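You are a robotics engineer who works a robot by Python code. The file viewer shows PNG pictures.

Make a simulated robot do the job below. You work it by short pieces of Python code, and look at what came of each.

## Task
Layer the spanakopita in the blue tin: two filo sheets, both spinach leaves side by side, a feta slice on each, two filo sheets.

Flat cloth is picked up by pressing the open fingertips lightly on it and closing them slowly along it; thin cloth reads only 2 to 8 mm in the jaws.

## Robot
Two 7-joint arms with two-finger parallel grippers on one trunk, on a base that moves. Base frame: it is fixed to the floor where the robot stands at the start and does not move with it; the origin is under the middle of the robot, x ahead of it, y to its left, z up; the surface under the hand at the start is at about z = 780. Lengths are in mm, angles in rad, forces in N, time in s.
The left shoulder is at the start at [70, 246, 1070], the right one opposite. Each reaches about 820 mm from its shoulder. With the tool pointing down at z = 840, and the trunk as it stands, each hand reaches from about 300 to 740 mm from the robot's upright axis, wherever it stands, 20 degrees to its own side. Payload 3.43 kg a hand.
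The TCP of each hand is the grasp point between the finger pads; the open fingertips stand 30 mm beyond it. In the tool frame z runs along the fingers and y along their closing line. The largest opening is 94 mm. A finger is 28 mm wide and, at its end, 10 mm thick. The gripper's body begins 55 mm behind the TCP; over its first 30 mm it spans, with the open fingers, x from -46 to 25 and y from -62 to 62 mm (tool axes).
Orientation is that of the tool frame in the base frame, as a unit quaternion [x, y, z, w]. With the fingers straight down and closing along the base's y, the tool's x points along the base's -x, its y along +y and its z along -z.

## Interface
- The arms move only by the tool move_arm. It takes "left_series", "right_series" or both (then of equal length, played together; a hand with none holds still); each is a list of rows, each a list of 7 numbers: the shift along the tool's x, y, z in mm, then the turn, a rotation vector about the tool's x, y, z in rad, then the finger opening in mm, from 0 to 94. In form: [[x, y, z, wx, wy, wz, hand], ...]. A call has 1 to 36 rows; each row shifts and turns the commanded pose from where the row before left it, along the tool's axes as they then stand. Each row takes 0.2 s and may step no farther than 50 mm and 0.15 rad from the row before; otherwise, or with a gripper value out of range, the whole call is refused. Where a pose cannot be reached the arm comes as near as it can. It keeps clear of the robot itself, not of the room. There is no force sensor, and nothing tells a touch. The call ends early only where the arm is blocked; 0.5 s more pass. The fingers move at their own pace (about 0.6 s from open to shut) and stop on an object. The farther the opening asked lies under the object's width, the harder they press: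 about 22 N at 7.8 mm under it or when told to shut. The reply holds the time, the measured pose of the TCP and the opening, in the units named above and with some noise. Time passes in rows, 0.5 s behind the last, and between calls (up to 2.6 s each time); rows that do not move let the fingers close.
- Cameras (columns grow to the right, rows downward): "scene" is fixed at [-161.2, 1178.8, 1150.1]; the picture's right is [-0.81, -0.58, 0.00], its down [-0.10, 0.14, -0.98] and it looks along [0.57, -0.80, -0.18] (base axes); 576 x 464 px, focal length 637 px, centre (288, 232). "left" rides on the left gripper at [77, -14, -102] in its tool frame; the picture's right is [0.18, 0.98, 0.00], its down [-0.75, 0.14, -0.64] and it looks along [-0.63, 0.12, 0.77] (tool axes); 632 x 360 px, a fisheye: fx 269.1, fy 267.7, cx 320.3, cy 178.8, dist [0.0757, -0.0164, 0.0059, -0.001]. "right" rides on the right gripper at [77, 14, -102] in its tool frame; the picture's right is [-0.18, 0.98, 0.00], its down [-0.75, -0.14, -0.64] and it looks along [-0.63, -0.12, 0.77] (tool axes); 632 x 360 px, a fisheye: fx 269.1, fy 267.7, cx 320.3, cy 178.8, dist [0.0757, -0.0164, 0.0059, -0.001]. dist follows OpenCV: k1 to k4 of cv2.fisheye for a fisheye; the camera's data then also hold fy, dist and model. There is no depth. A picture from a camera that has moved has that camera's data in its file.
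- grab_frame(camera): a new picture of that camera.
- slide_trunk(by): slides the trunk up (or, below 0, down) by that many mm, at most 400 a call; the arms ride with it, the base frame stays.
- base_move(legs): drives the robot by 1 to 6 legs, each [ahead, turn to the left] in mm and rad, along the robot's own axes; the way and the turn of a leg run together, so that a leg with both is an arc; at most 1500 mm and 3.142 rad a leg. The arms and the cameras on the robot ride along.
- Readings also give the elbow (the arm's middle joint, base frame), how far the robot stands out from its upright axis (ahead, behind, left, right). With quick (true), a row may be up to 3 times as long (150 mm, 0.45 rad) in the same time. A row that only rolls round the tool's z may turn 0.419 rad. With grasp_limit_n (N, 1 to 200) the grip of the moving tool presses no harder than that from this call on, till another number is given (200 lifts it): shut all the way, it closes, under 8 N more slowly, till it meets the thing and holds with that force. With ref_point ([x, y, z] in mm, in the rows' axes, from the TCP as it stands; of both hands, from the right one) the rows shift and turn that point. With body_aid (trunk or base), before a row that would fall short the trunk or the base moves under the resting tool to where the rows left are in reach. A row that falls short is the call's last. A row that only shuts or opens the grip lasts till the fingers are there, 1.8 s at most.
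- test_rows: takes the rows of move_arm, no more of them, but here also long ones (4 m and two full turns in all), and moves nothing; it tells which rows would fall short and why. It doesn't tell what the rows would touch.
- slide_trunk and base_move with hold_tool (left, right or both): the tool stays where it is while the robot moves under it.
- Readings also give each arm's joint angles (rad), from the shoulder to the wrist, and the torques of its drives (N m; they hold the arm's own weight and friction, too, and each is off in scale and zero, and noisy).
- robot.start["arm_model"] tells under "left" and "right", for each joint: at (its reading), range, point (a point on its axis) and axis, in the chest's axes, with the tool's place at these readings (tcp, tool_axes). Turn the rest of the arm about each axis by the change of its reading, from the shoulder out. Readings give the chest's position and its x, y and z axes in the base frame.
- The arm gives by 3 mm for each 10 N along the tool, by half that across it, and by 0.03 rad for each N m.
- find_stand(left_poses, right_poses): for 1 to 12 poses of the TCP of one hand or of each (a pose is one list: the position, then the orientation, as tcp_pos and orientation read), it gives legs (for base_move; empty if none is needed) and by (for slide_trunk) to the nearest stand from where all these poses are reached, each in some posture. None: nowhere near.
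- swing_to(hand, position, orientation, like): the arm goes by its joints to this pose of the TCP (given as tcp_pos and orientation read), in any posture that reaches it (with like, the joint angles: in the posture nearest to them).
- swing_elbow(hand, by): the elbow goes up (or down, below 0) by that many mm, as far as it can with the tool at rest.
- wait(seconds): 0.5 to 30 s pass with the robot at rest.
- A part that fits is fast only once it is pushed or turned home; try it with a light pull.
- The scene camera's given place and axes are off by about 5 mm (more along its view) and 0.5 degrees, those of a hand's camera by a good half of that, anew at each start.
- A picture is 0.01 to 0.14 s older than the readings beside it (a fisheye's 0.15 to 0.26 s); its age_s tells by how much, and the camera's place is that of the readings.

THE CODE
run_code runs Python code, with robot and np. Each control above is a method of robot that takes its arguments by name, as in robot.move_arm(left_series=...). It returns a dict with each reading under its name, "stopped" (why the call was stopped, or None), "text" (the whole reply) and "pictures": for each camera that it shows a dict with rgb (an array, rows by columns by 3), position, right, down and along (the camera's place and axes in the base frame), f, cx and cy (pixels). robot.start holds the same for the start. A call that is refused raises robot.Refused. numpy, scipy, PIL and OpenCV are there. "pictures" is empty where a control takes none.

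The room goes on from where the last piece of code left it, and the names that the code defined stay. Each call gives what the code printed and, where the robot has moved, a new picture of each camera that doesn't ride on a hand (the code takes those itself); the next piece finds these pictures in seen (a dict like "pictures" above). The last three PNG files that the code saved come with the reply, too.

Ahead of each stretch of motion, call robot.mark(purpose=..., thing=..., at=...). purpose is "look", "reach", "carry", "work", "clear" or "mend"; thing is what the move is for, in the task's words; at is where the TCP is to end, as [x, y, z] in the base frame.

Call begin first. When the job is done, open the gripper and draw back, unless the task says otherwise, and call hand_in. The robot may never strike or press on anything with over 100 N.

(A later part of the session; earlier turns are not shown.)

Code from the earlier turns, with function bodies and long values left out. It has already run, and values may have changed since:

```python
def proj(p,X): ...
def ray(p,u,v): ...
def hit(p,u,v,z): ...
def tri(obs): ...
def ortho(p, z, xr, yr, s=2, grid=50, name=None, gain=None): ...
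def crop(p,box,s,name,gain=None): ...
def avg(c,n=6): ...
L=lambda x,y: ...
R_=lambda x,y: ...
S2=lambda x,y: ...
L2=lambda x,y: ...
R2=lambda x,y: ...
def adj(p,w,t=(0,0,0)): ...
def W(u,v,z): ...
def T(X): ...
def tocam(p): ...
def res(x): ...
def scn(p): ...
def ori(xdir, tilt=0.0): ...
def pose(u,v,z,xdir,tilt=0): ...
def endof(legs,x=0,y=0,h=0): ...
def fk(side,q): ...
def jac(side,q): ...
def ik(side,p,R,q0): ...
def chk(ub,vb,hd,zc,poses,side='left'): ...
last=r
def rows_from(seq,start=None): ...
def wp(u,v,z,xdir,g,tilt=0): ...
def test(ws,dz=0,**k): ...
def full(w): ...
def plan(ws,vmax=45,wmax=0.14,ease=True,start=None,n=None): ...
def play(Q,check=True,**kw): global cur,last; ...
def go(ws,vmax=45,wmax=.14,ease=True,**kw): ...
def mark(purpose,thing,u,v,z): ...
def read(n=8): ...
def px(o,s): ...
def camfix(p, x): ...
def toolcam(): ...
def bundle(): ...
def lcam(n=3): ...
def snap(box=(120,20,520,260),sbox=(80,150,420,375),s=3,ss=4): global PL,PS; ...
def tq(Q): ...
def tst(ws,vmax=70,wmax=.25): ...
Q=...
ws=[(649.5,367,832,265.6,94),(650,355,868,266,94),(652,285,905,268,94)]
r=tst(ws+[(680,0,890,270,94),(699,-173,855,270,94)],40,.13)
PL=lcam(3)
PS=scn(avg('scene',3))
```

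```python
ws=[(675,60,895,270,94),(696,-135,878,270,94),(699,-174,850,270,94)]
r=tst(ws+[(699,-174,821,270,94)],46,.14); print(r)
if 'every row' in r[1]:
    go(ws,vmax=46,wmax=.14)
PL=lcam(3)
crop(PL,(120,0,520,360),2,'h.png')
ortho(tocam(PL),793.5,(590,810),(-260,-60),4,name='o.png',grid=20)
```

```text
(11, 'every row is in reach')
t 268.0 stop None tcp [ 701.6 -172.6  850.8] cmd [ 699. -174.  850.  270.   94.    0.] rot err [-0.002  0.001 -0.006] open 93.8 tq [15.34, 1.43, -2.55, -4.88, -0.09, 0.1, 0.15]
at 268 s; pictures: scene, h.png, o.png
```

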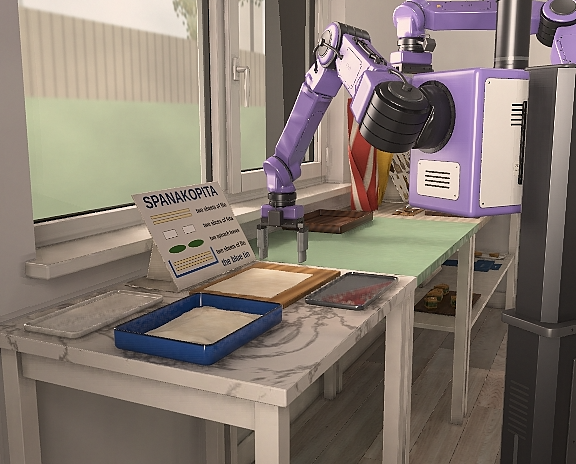

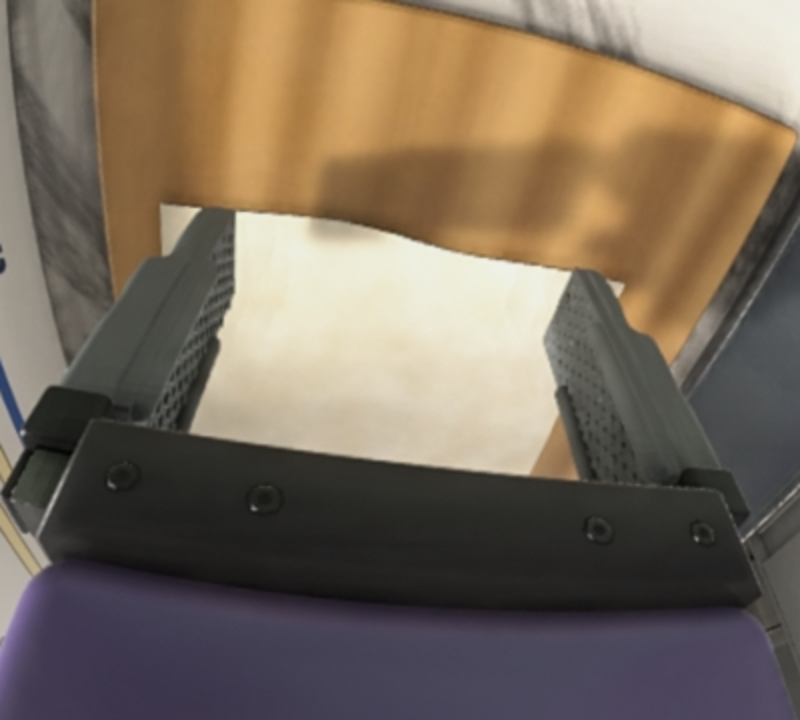

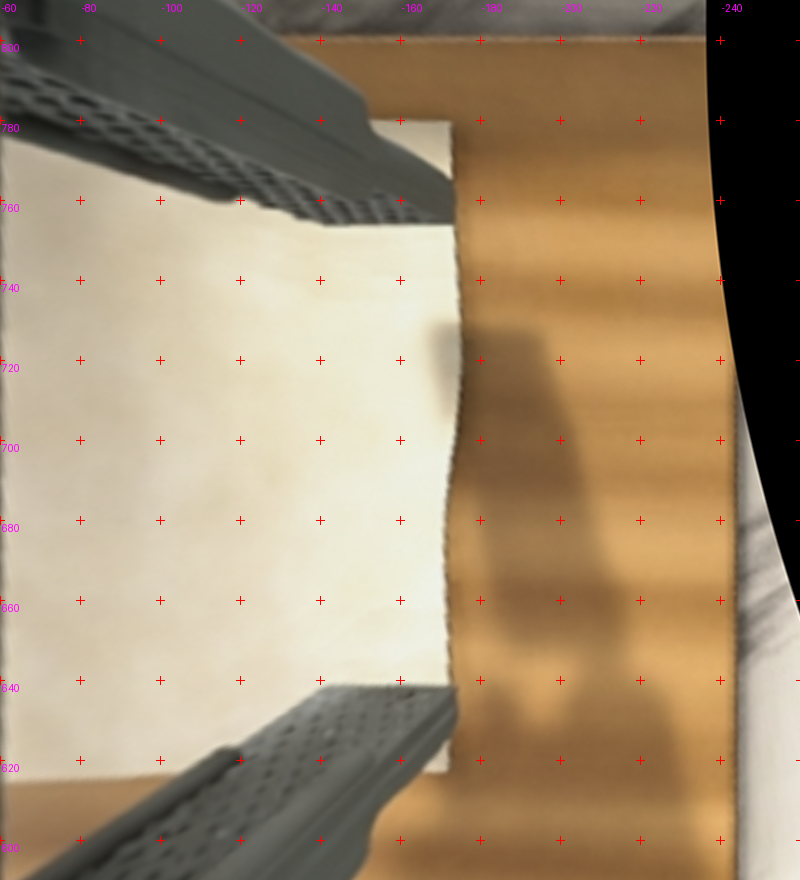

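```python
P=[698.2,-173.3]
Q=[P+[z,270,94,0] for z in (842,832,825.5,822.2)]+[P+[822.2,270,o,0] for o in np.linspace(94,0,14)[1:]]+[P+[822.2,270,0,0]]
play(np.array(Q,float))
PL=lcam(2); crop(PL,(120,0,520,360),2,'h0.png')
if last['left_opening']>1.5:
    mark('carry','fourth filo sheet to the blue tin',638,345,842)
    go([(698,-166,860,270,0)],vmax=14)
PL=lcam(2); PS=scn(avg('scene',3))
crop(PL,(120,0,520,360),2,'h.png')
crop(PS,(190,190,370,320),5,'s.png')
```

```text
t 279.3 stop None tcp [ 697.9 -171.2  824.3] cmd [ 698.2 -173.3  822.2  270.     0.     0. ] rot err [ 0.     0.    -0.003] open 0.0 tq [15.95, 0.77, -2.57, -4.24, -0.14, -0.01, 0.18]
at 279 s; pictures: scene, h0.png, h.png, s.png
```

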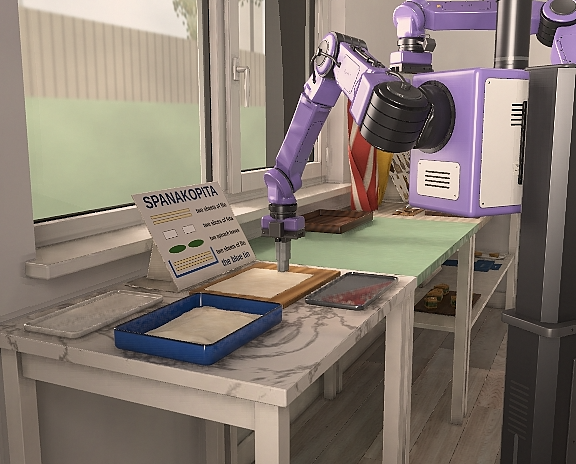

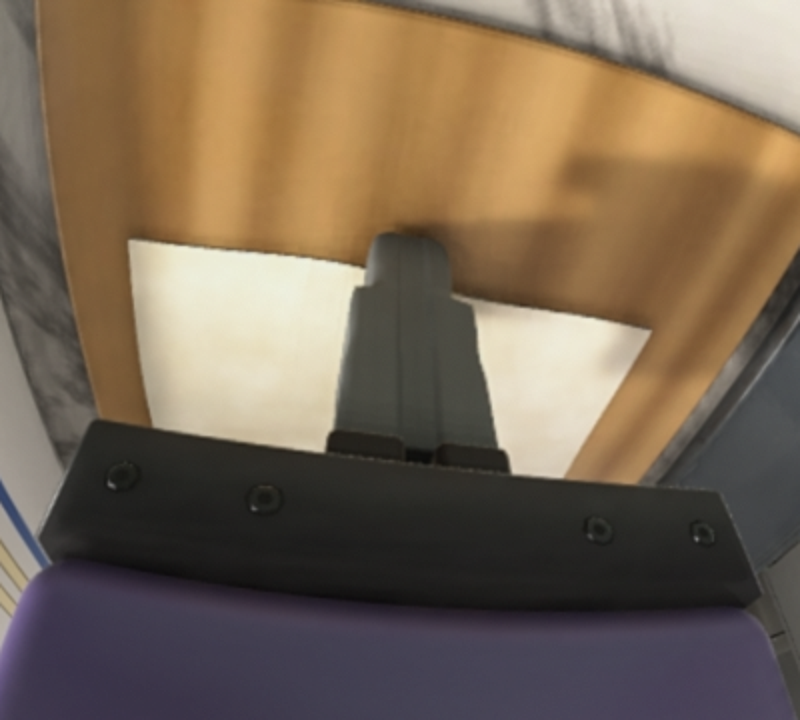

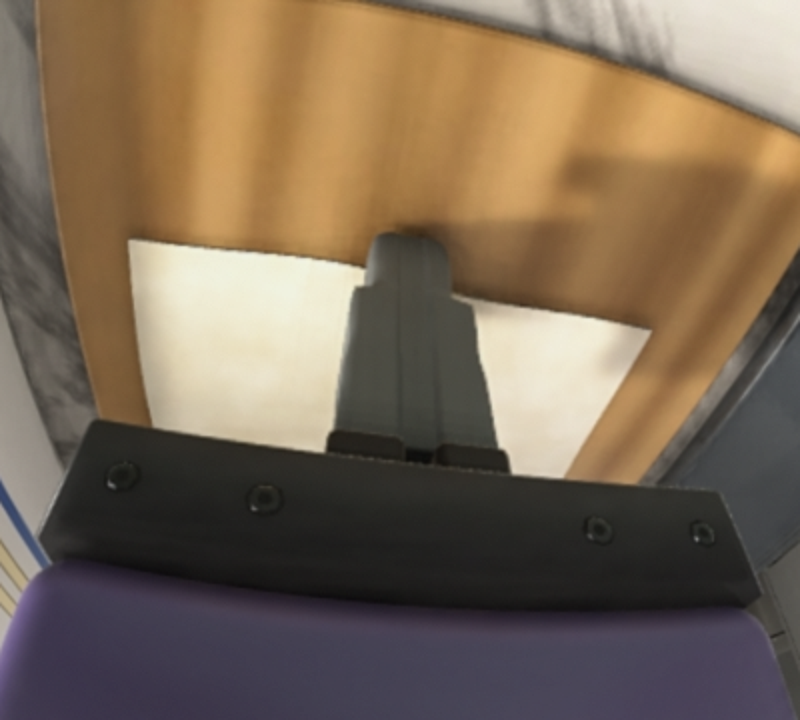

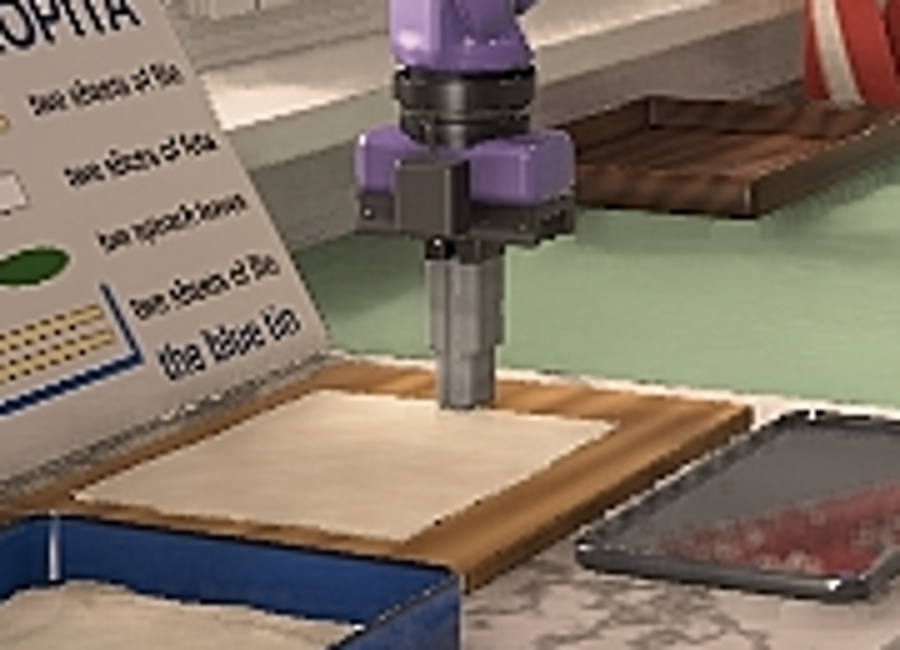

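```python
mark('mend','pinch the fourth filo sheet again',698,-173,822.5)
P=[698.2,-173.8]
Q=[P+[824.5,270,30,0],P+[825,270,65,0],P+[824.5,270,94,0],P+[822.5,270,94,0],P+[820.2,270,94,0]]
play(np.array(Q,float))
PL=lcam(3); print(T(PL['position'])); crop(PL,(120,0,520,360),2,'h0.png')
Q=[P+[820.2,270,o,0] for o in np.linspace(94,0,14)[1:]]+[P+[820.2,270,0,0]]
play(np.array(Q,float))
PL=lcam(2); crop(PL,(120,0,520,360),2,'h1.png')
if last['left_opening']>1.5:
    mark('carry','fourth filo sheet to the blue tin',638,345,842)
    go([(698,-166,860,270,0)],vmax=14)
    PL=lcam(2); PS=scn(avg('scene',3))
    crop(PL,(120,0,520,360),2,'h.png')
    crop(PS,(190,190,370,320),5,'s.png')
```

```text
t 281.1 stop None tcp [ 699.  -171.7  822.6] cmd [ 698.2 -173.8  820.2  270.    94.     0. ] rot err [-0.     0.003 -0.003] open 94.0 tq [14.22, 1.24, -2.49, -3.37, -0.17, 0.05, 0.15]
[ 713.05703288 -249.19335244  924.85638413]
t 289.0 stop None tcp [ 698.9 -171.5  822.5] cmd [ 698.2 -173.8  820.2  270.     0.     0. ] rot err [ 0.002 -0.004 -0.003] open 8.3 tq [14.69, 0.91, -2.65, -3.77, -0.05, 0.05, 0.22]
t 290.3 stop None tcp [ 700.4 -163.3  862.1] cmd [ 698. -166.  860.  270.    0.    0.] rot err [ 0.002 -0.001 -0.003] open 8.2 tq [15.81, 0.59, -2.89, -4.93, -0.06, -0.04, 0.23]
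at 290 s; pictures: scene, h1.png, h.png, s.png
```

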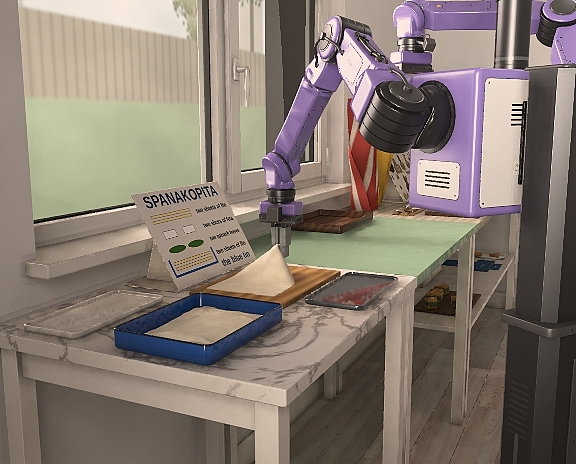

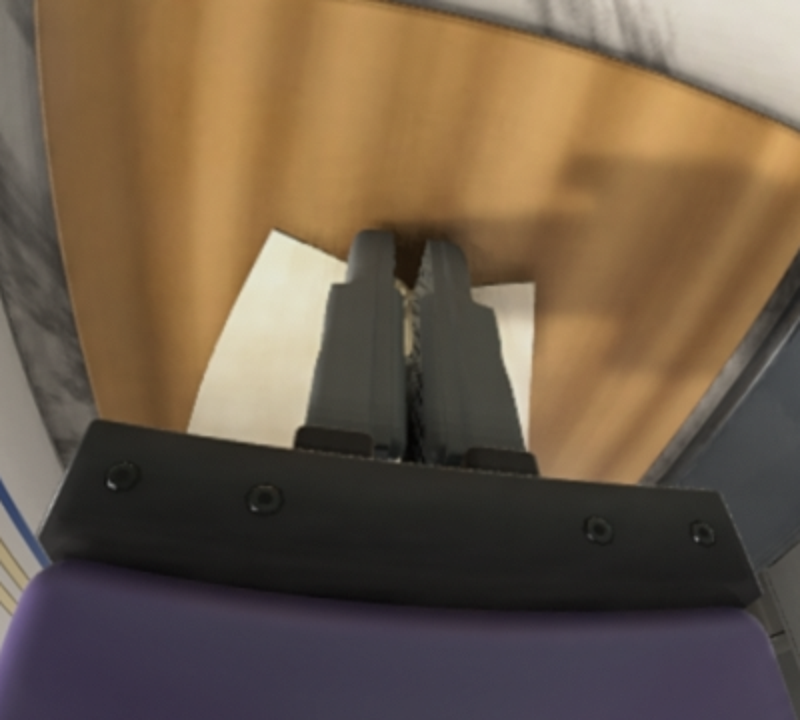

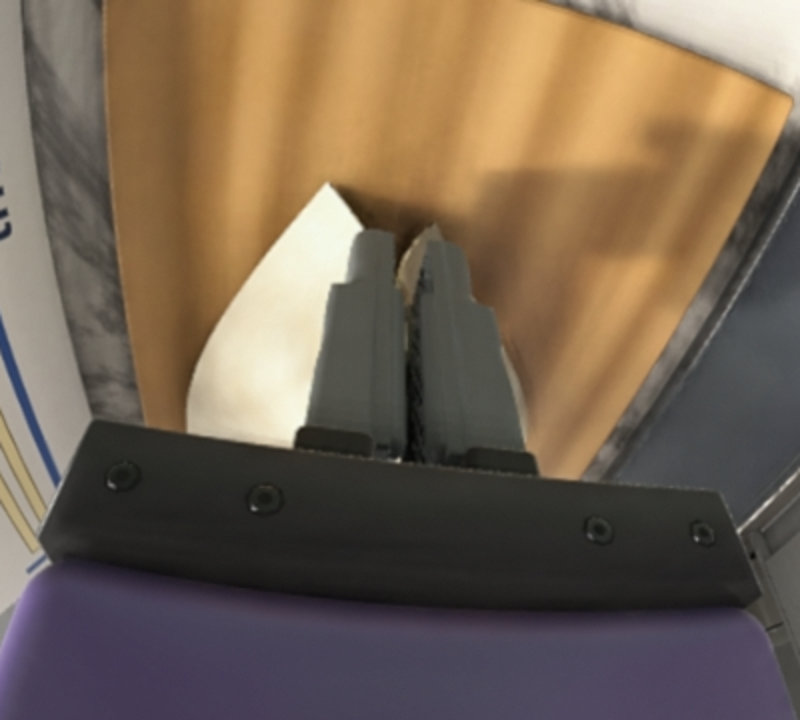

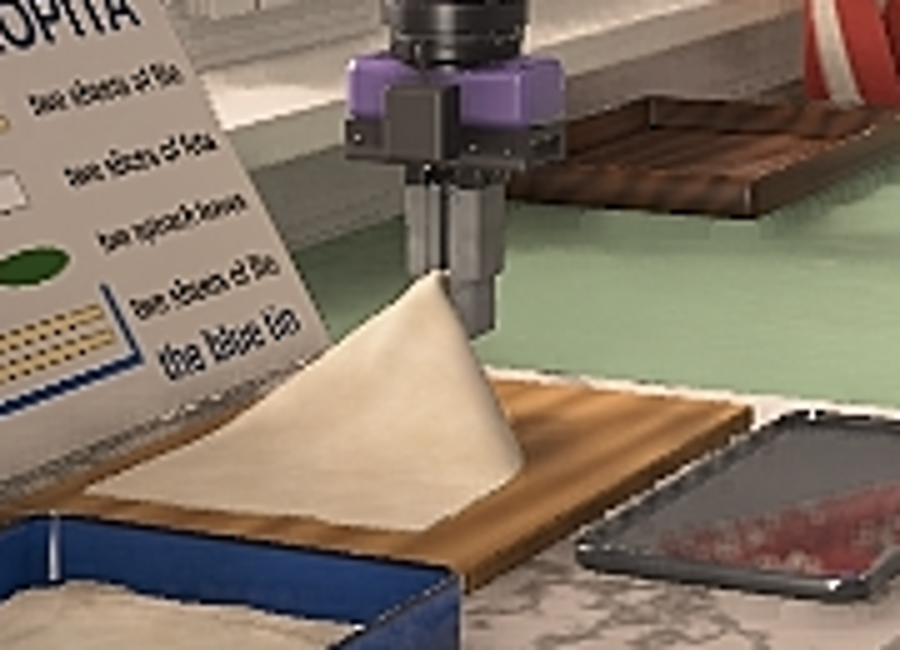

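```python
ws=[(690,-132,945,270,0,0),(676,-45,1018,269,0,5),(652,25,1030,268,0,12),(638,72,1028,267,0,17)]
r=tst(ws,24,.1); print(r)
if 'every row' in r[1]:
    go(ws,vmax=24,wmax=.1)
PL=lcam(2); PS=scn(avg('scene',3))
crop(PL,(120,0,520,360),2,'h.png')
crop(PS,(100,120,340,385),4,'s.png')
```

```text
(14, 'every row is in reach')
t 294.0 stop None tcp [ 637.2   73.5 1030.1] cmd [ 638.   72. 1028.  267.    0.   17.] rot err [ 0.001  0.002 -0.003] open 8.2 tq [5.71, -4.05, -2.11, -5.22, 0.13, -0.12, 0.11]
at 294 s; pictures: scene, h.png, s.png
```

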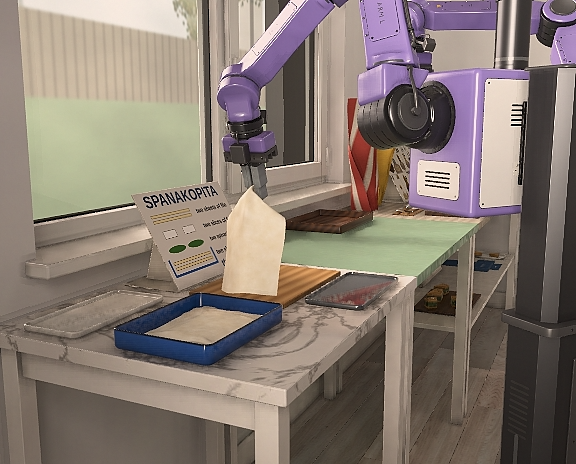

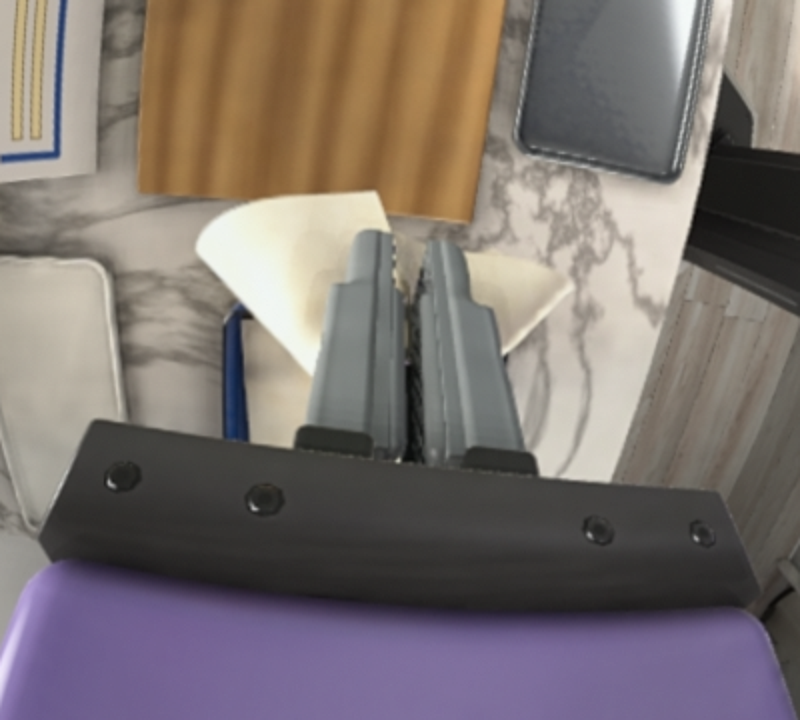

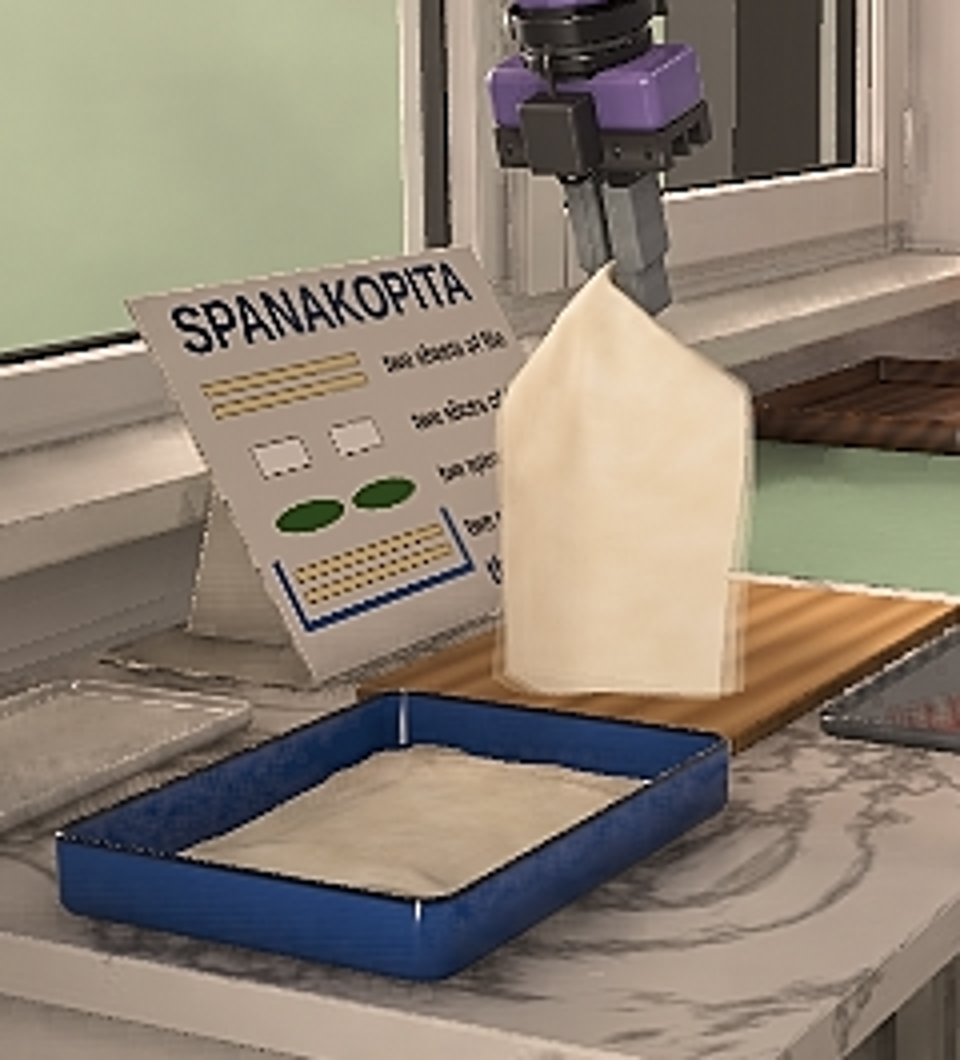

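```python
PS=scn(avg('scene',6))
crop(PS,(200,170,310,320),7,'s.png',(60,240))
```

```text
at 298 s; pictures: s.png
```

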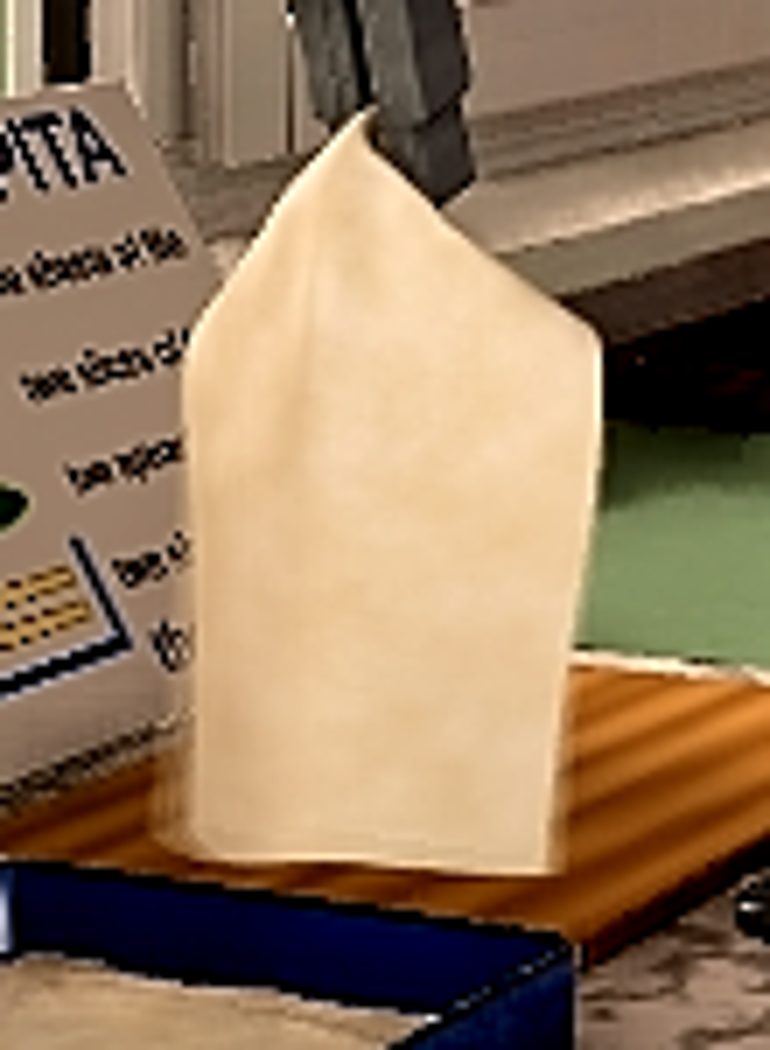

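```python
S=tocam(PS); f=px((200,170),7)
for nm,q in (('far',(180,850)),('mid',(370,862)),('near',(555,875)),('apex',(370,108))):
    print(nm,[hit(S,*f(*q),z).round(0).tolist() for z in ((805,810,815,820,825,830) if nm!='apex' else (1024,1026,1028,1030))])
PS=scn(avg('scene',6))
crop(PS,(200,170,310,320),7,'s.png',(60,240))
```

```text
far [[704.0, 82.0, 805.0], [695.0, 98.0, 810.0], [685.0, 113.0, 815.0], [675.0, 129.0, 820.0], [665.0, 145.0, 825.0], [655.0, 161.0, 830.0]]
mid [[647.0, 70.0, 805.0], [638.0, 86.0, 810.0], [629.0, 102.0, 815.0], [620.0, 118.0, 820.0], [611.0, 134.0, 825.0], [602.0, 150.0, 830.0]]
near [[591.0, 60.0, 805.0], [583.0, 77.0, 810.0], [575.0, 93.0, 815.0], [566.0, 109.0, 820.0], [558.0, 125.0, 825.0], [550.0, 141.0, 830.0]]
apex [[656.0, 46.0, 1024.0], [646.0, 64.0, 1026.0], [636.0, 82.0, 1028.0], [626.0, 100.0, 1030.0]]
at 299 s; pictures: s.png
```

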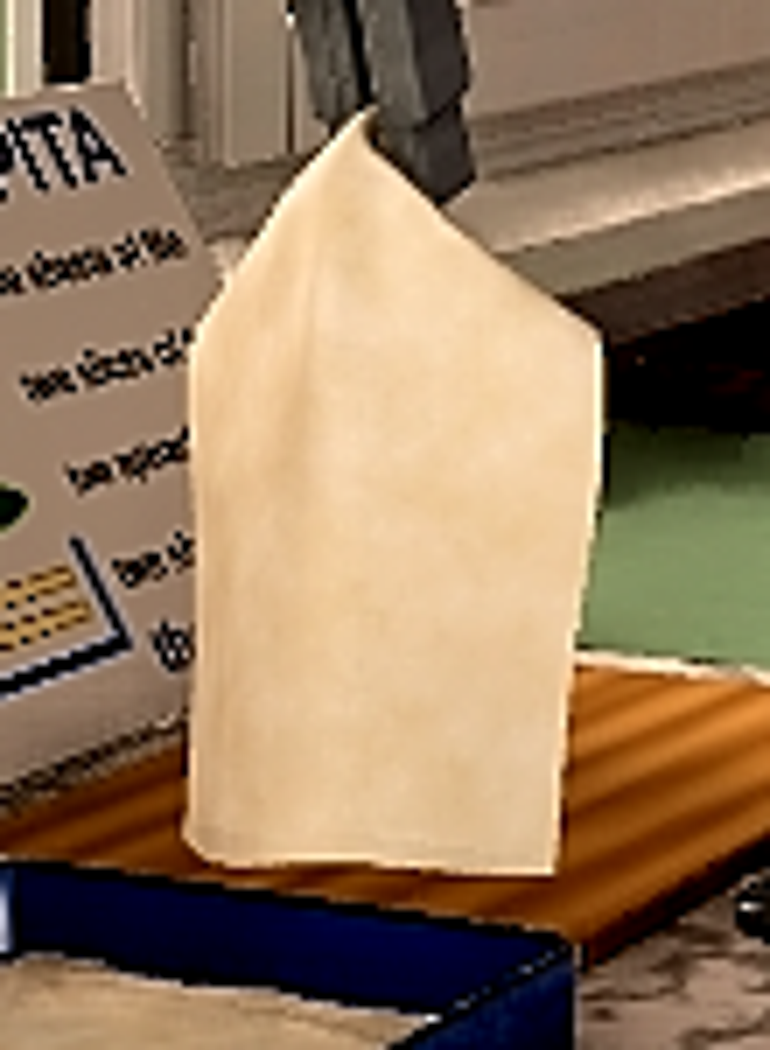

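```python
ws=[(638,73,1000,268,0,17),(638,110,993,268,0,19),(638,150,982,269,0,22),(638,190,948,270,0,32),(638,238,897,270,0,50)]
r=tst(ws+[(638,283,866,270,0,57),(638,326,842,270,0,60)],18,.1); print(r)
if 'every row' in r[1]:
    go(ws,vmax=18,wmax=.1)
PL=lcam(2); PS=scn(avg('scene',3))
crop(PL,(0,0,632,360),2,'h.png')
crop(PS,(100,190,320,385),5,'s.png')
ortho(tocam(PL),816,(500,780),(80,330),3,name='o.png',grid=20)
```

```text
(19, 'every row is in reach')
t 303.0 stop None tcp [637.5 239.7 898.2] cmd [638. 238. 897. 270.   0.  50.] rot err [ 0.005 -0.002  0.002] open 8.2 tq [3.61, -11.86, -2.01, -2.61, 0.09, -0.48, 0.12]
at 303 s; pictures: scene, h.png, s.png, o.png
```

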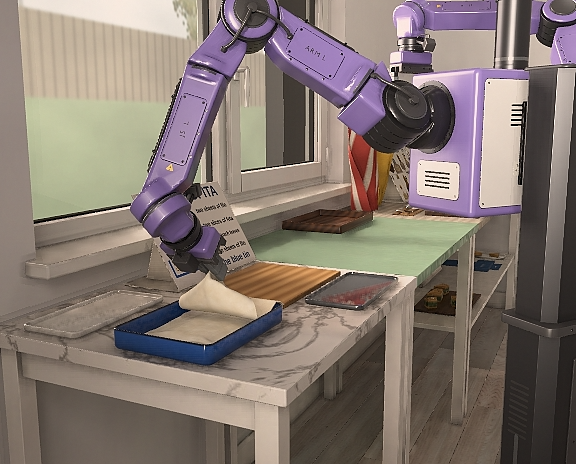

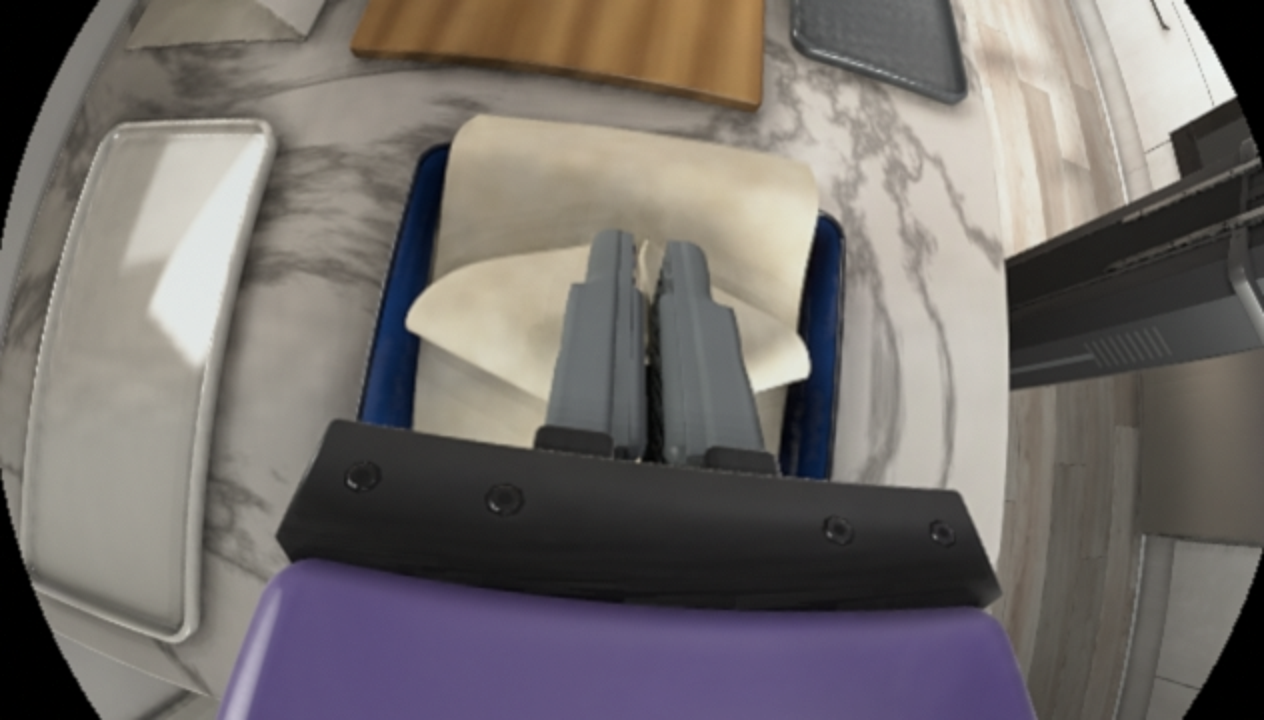

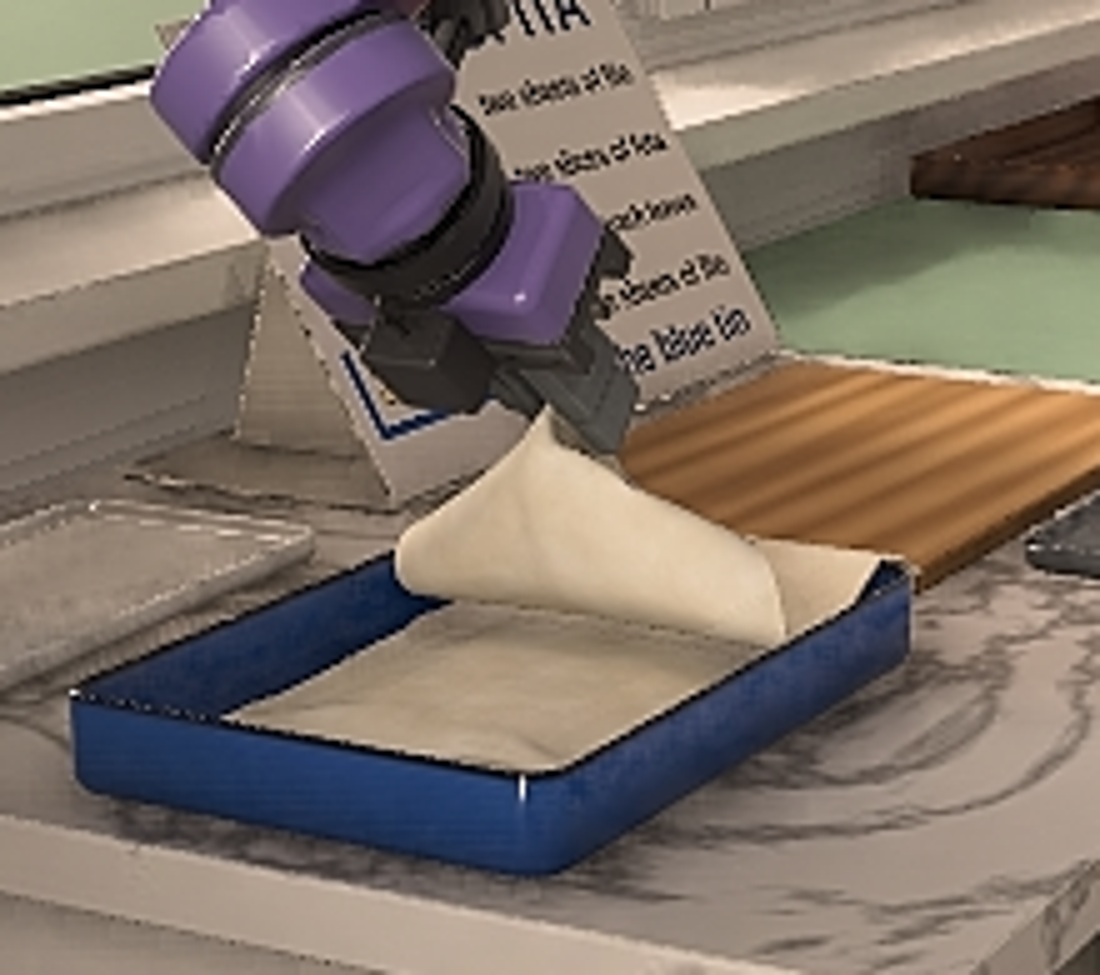

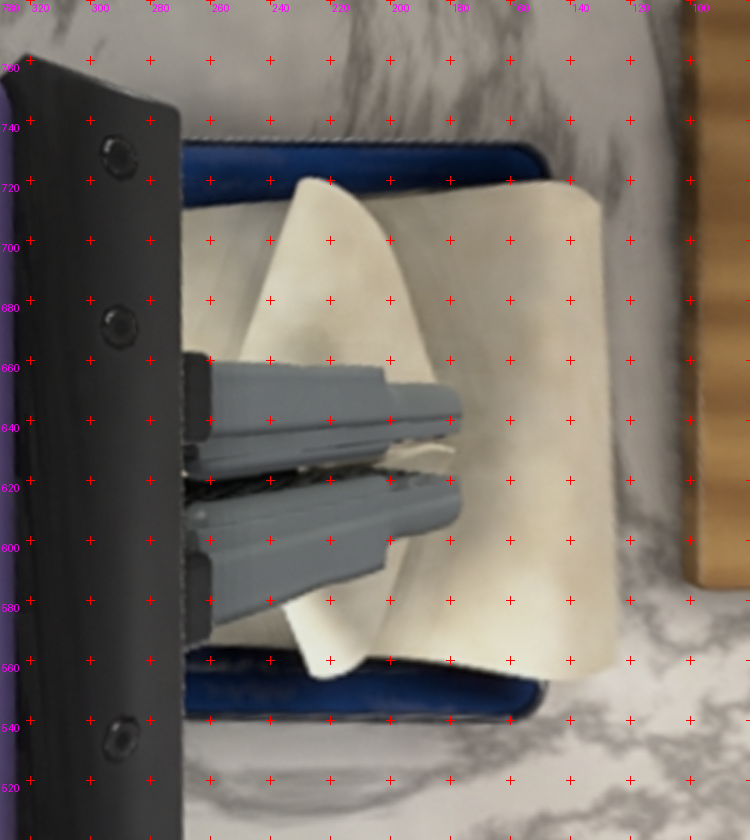

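```python
ws=[(638,284,866,270,0,57),(638.5,330,843,270,0,60)]
r=tst(ws,16,.1); print(r)
if 'every row' in r[1]:
    go(ws,vmax=16,wmax=.1)
PL=lcam(2); PS=scn(avg('scene',3))
crop(PL,(0,0,632,360),2,'h.png')
crop(PS,(100,220,320,385),5,'s.png')
ortho(tocam(PL),797,(500,780),(100,400),3,name='o.png',grid=20)
```

```text
(7, 'every row is in reach')
t 305.8 stop None tcp [637.  331.4 845.2] cmd [638.5 330.  843.  270.    0.   60. ] rot err [ 0.007 -0.001  0.001] open 8.2 tq [0.7, -14.23, -1.56, -3.24, 0.06, -0.36, 0.15]
at 306 s; pictures: scene, h.png, s.png, o.png
```

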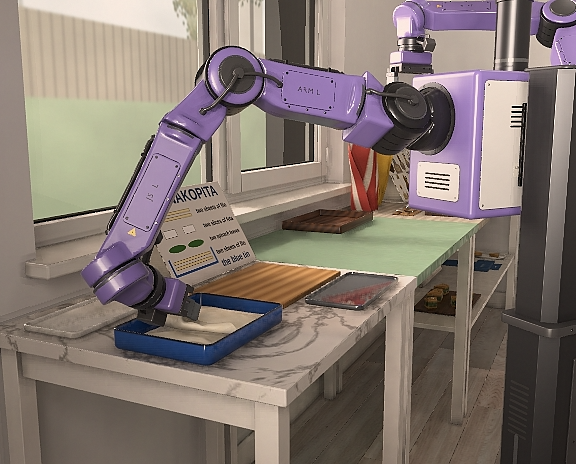

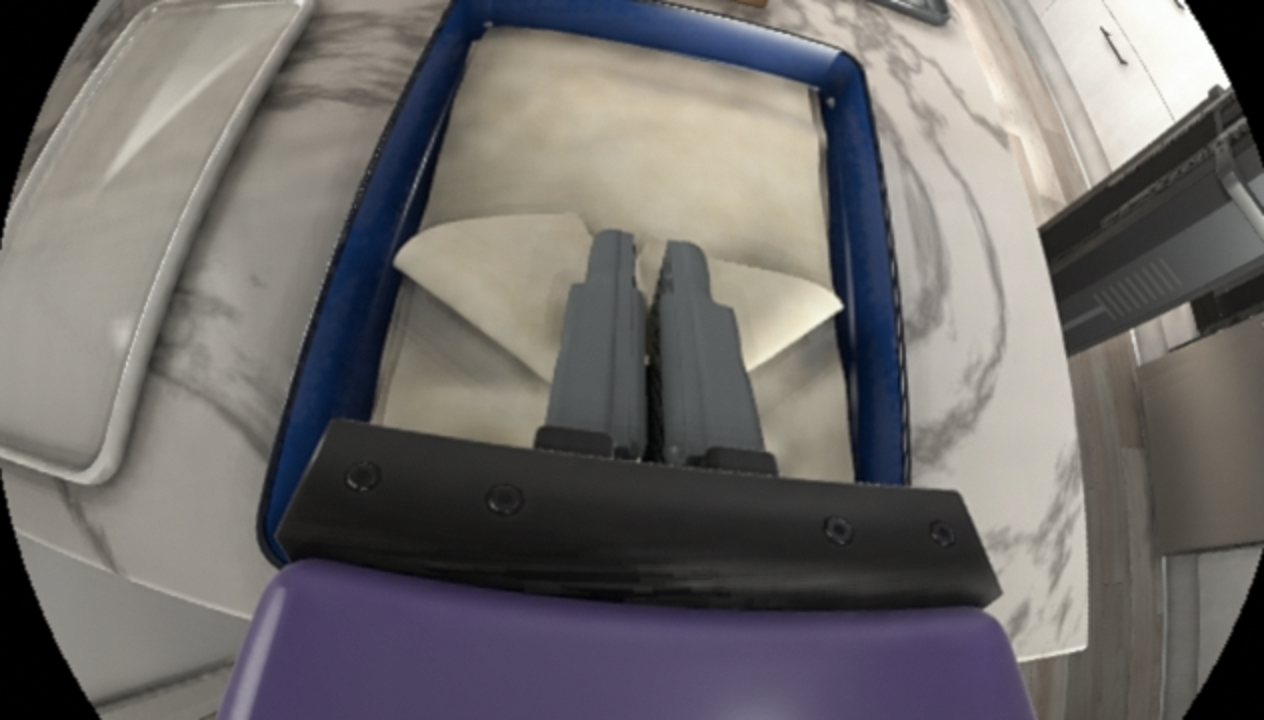

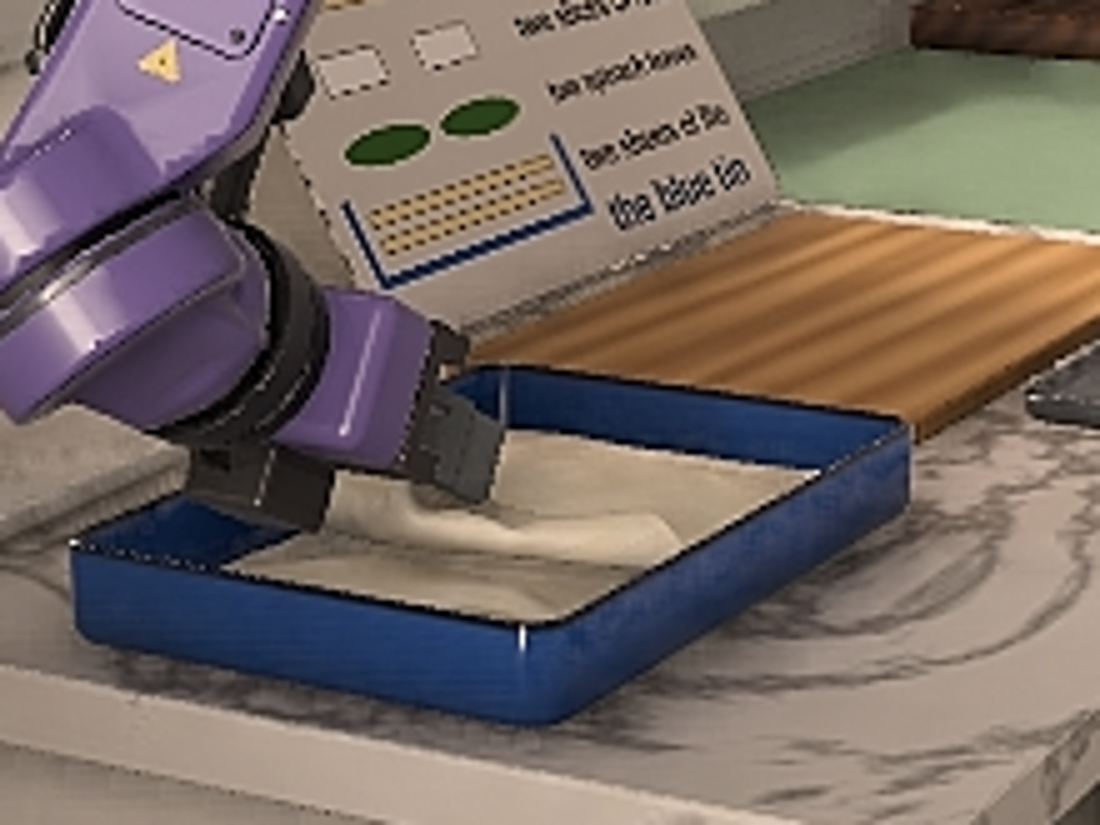

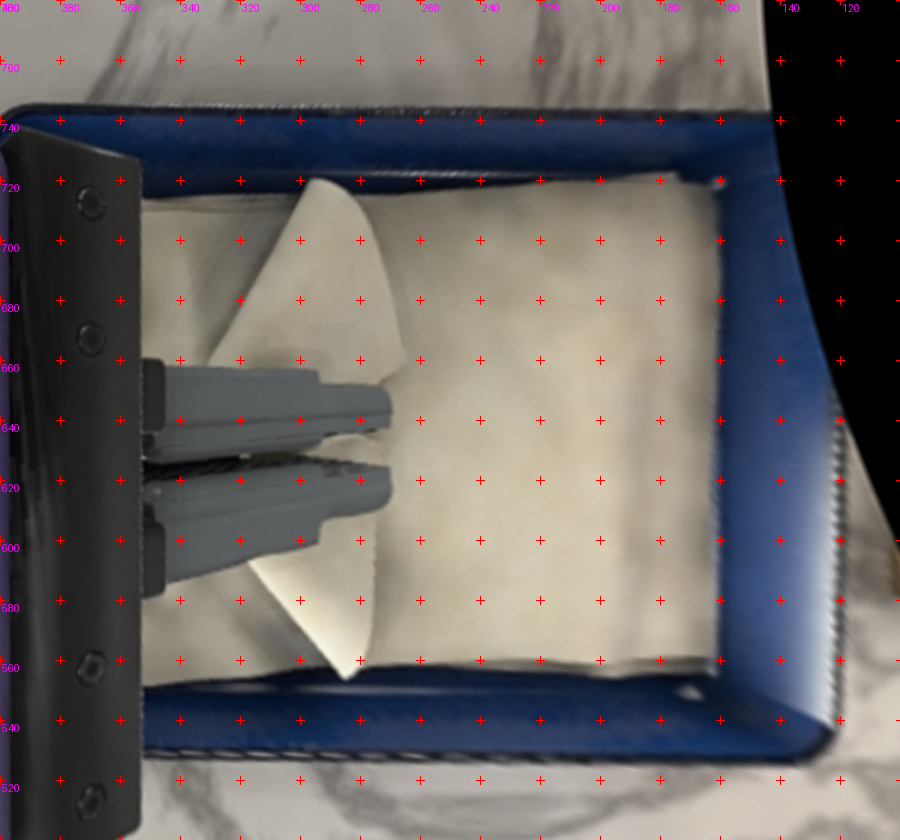

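```python
mark('clear','fourth filo sheet',640,318,893)
play(np.array([[638.5,330,842.5,270,24,60],[638.5,332,845,270,46,60],[638.5,336,857,270,60,57],[638.5,336,873,270,60,51],[639,329,886,270,60,44],[640,318,893,270,60,37]],float))
PL=lcam(2); PS=scn(avg('scene',3))
crop(PL,(120,0,520,360),2,'h.png')
crop(PS,(100,220,320,385),5,'s.png')
ortho(tocam(PL),803,(520,760),(130,420),3,name='o.png',grid=20)
```

```text
t 307.9 stop None tcp [638.7 319.8 894.1] cmd [640. 318. 893. 270.  60.  37.] rot err [ 0.006  0.003 -0.006] open 60.2 tq [2.78, -11.63, -3.82, -3.2, -0.06, -0.37, 0.19]
at 308 s; pictures: scene, h.png, s.png, o.png
```

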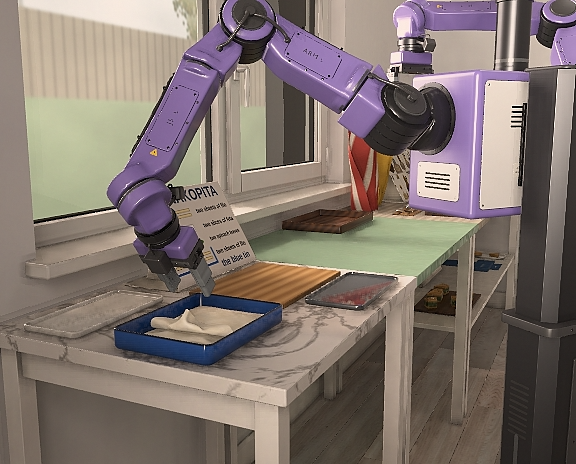

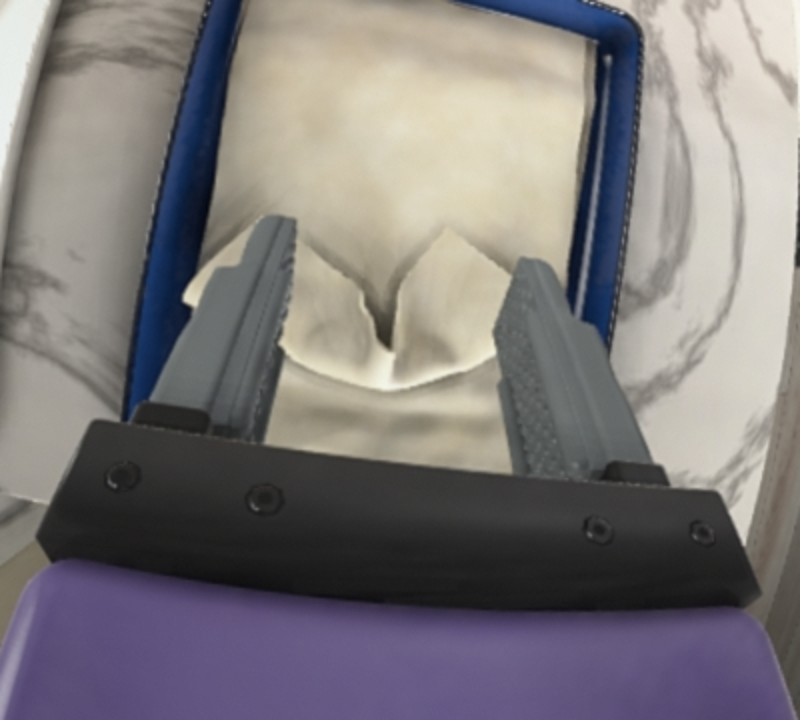

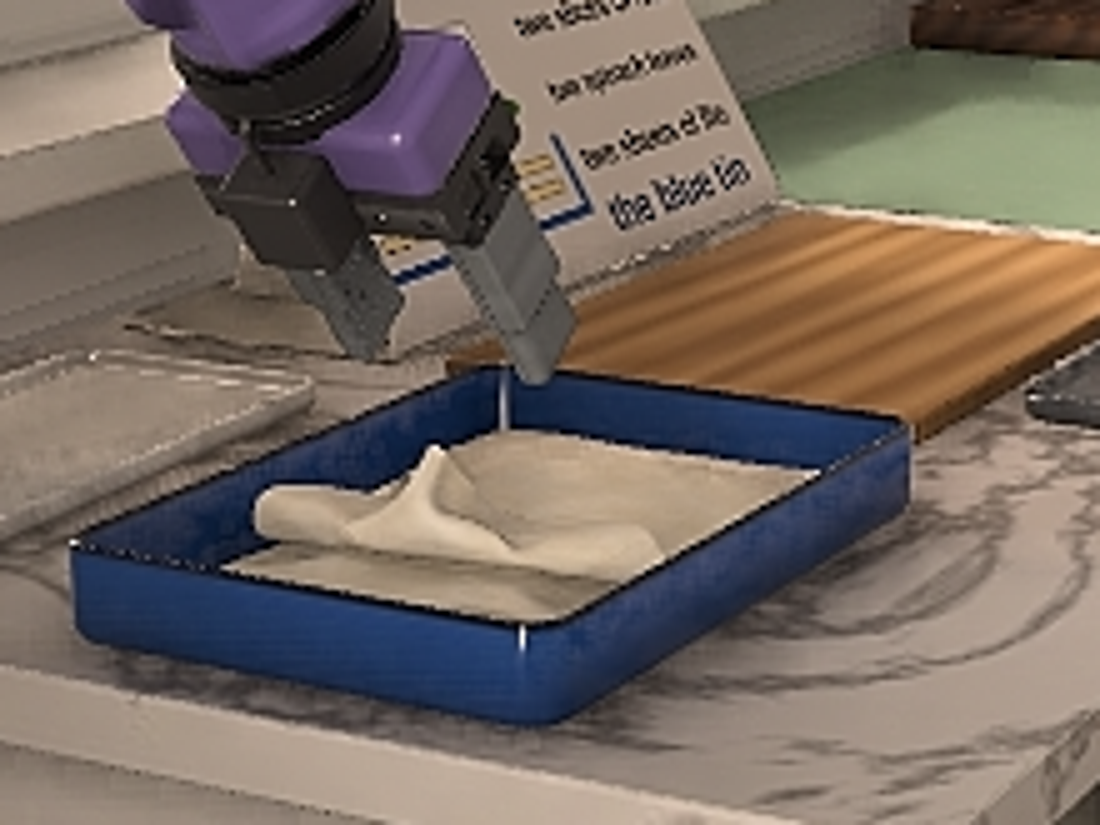

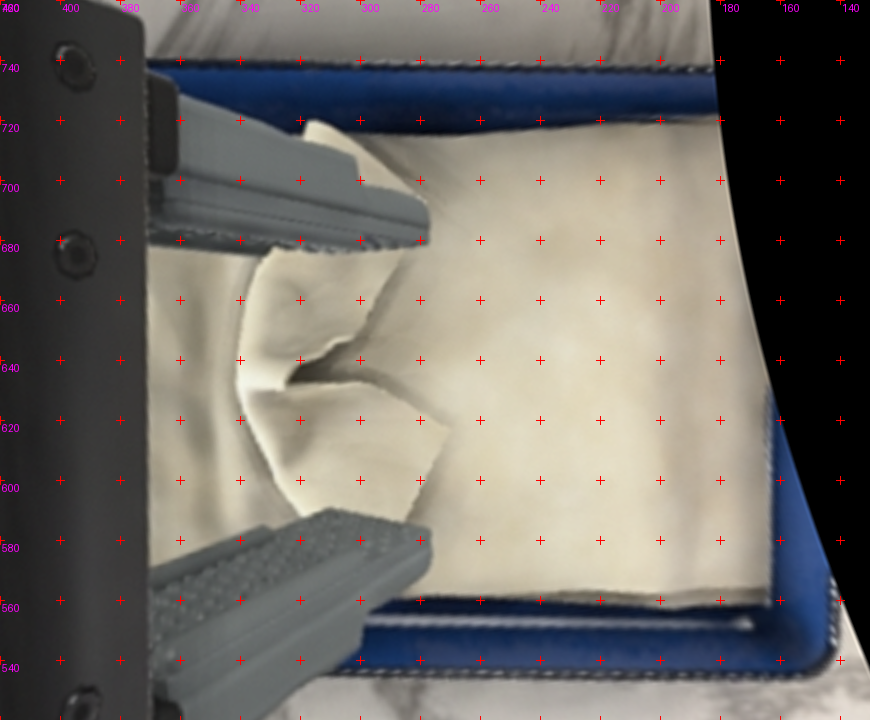

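```python
mark('work','smooth the fourth filo sheet flat',640,367,830)
ws=[(644,292,882,270,25,22),(646,273,857,270,2,3),(646,272,834.5,270,0,0)]
Q1=plan(ws,22,.13)
Q2=[(645,277,832.6,0),(643,285,832.2,0),(641.5,293,832.2,0),(640.5,301,832.2,6),(640,309,832.2,20),(640,317,832.2,37),(640,325,832.2,54),(640,333,832.2,71),(640,341,832,86),(640,349,831.6,94),(640,357,830.8,94),(640,363,829.8,94),(640,367,829.3,94)]
Q2=np.array([[u,v,z,270,g,0] for u,v,z,g in Q2],float)
play(np.vstack([Q1,Q2]))
PL=lcam(3); PS=scn(avg('scene',3))
crop(PL,(120,0,520,360),2,'h.png')
crop(PS,(100,250,300,385),6,'s.png')
ortho(tocam(PL),797,(520,760),(270,420),3,name='o.png',grid=20)
```

```text
t 312.6 stop None tcp [639.  370.2 831.3] cmd [640.  367.  829.3 270.   94.    0. ] rot err [-0.002  0.001 -0.005] open 93.8 tq [5.61, -6.22, -6.02, -2.1, -0.15, -0.08, 0.23]
at 313 s; pictures: scene, h.png, s.png, o.png
```

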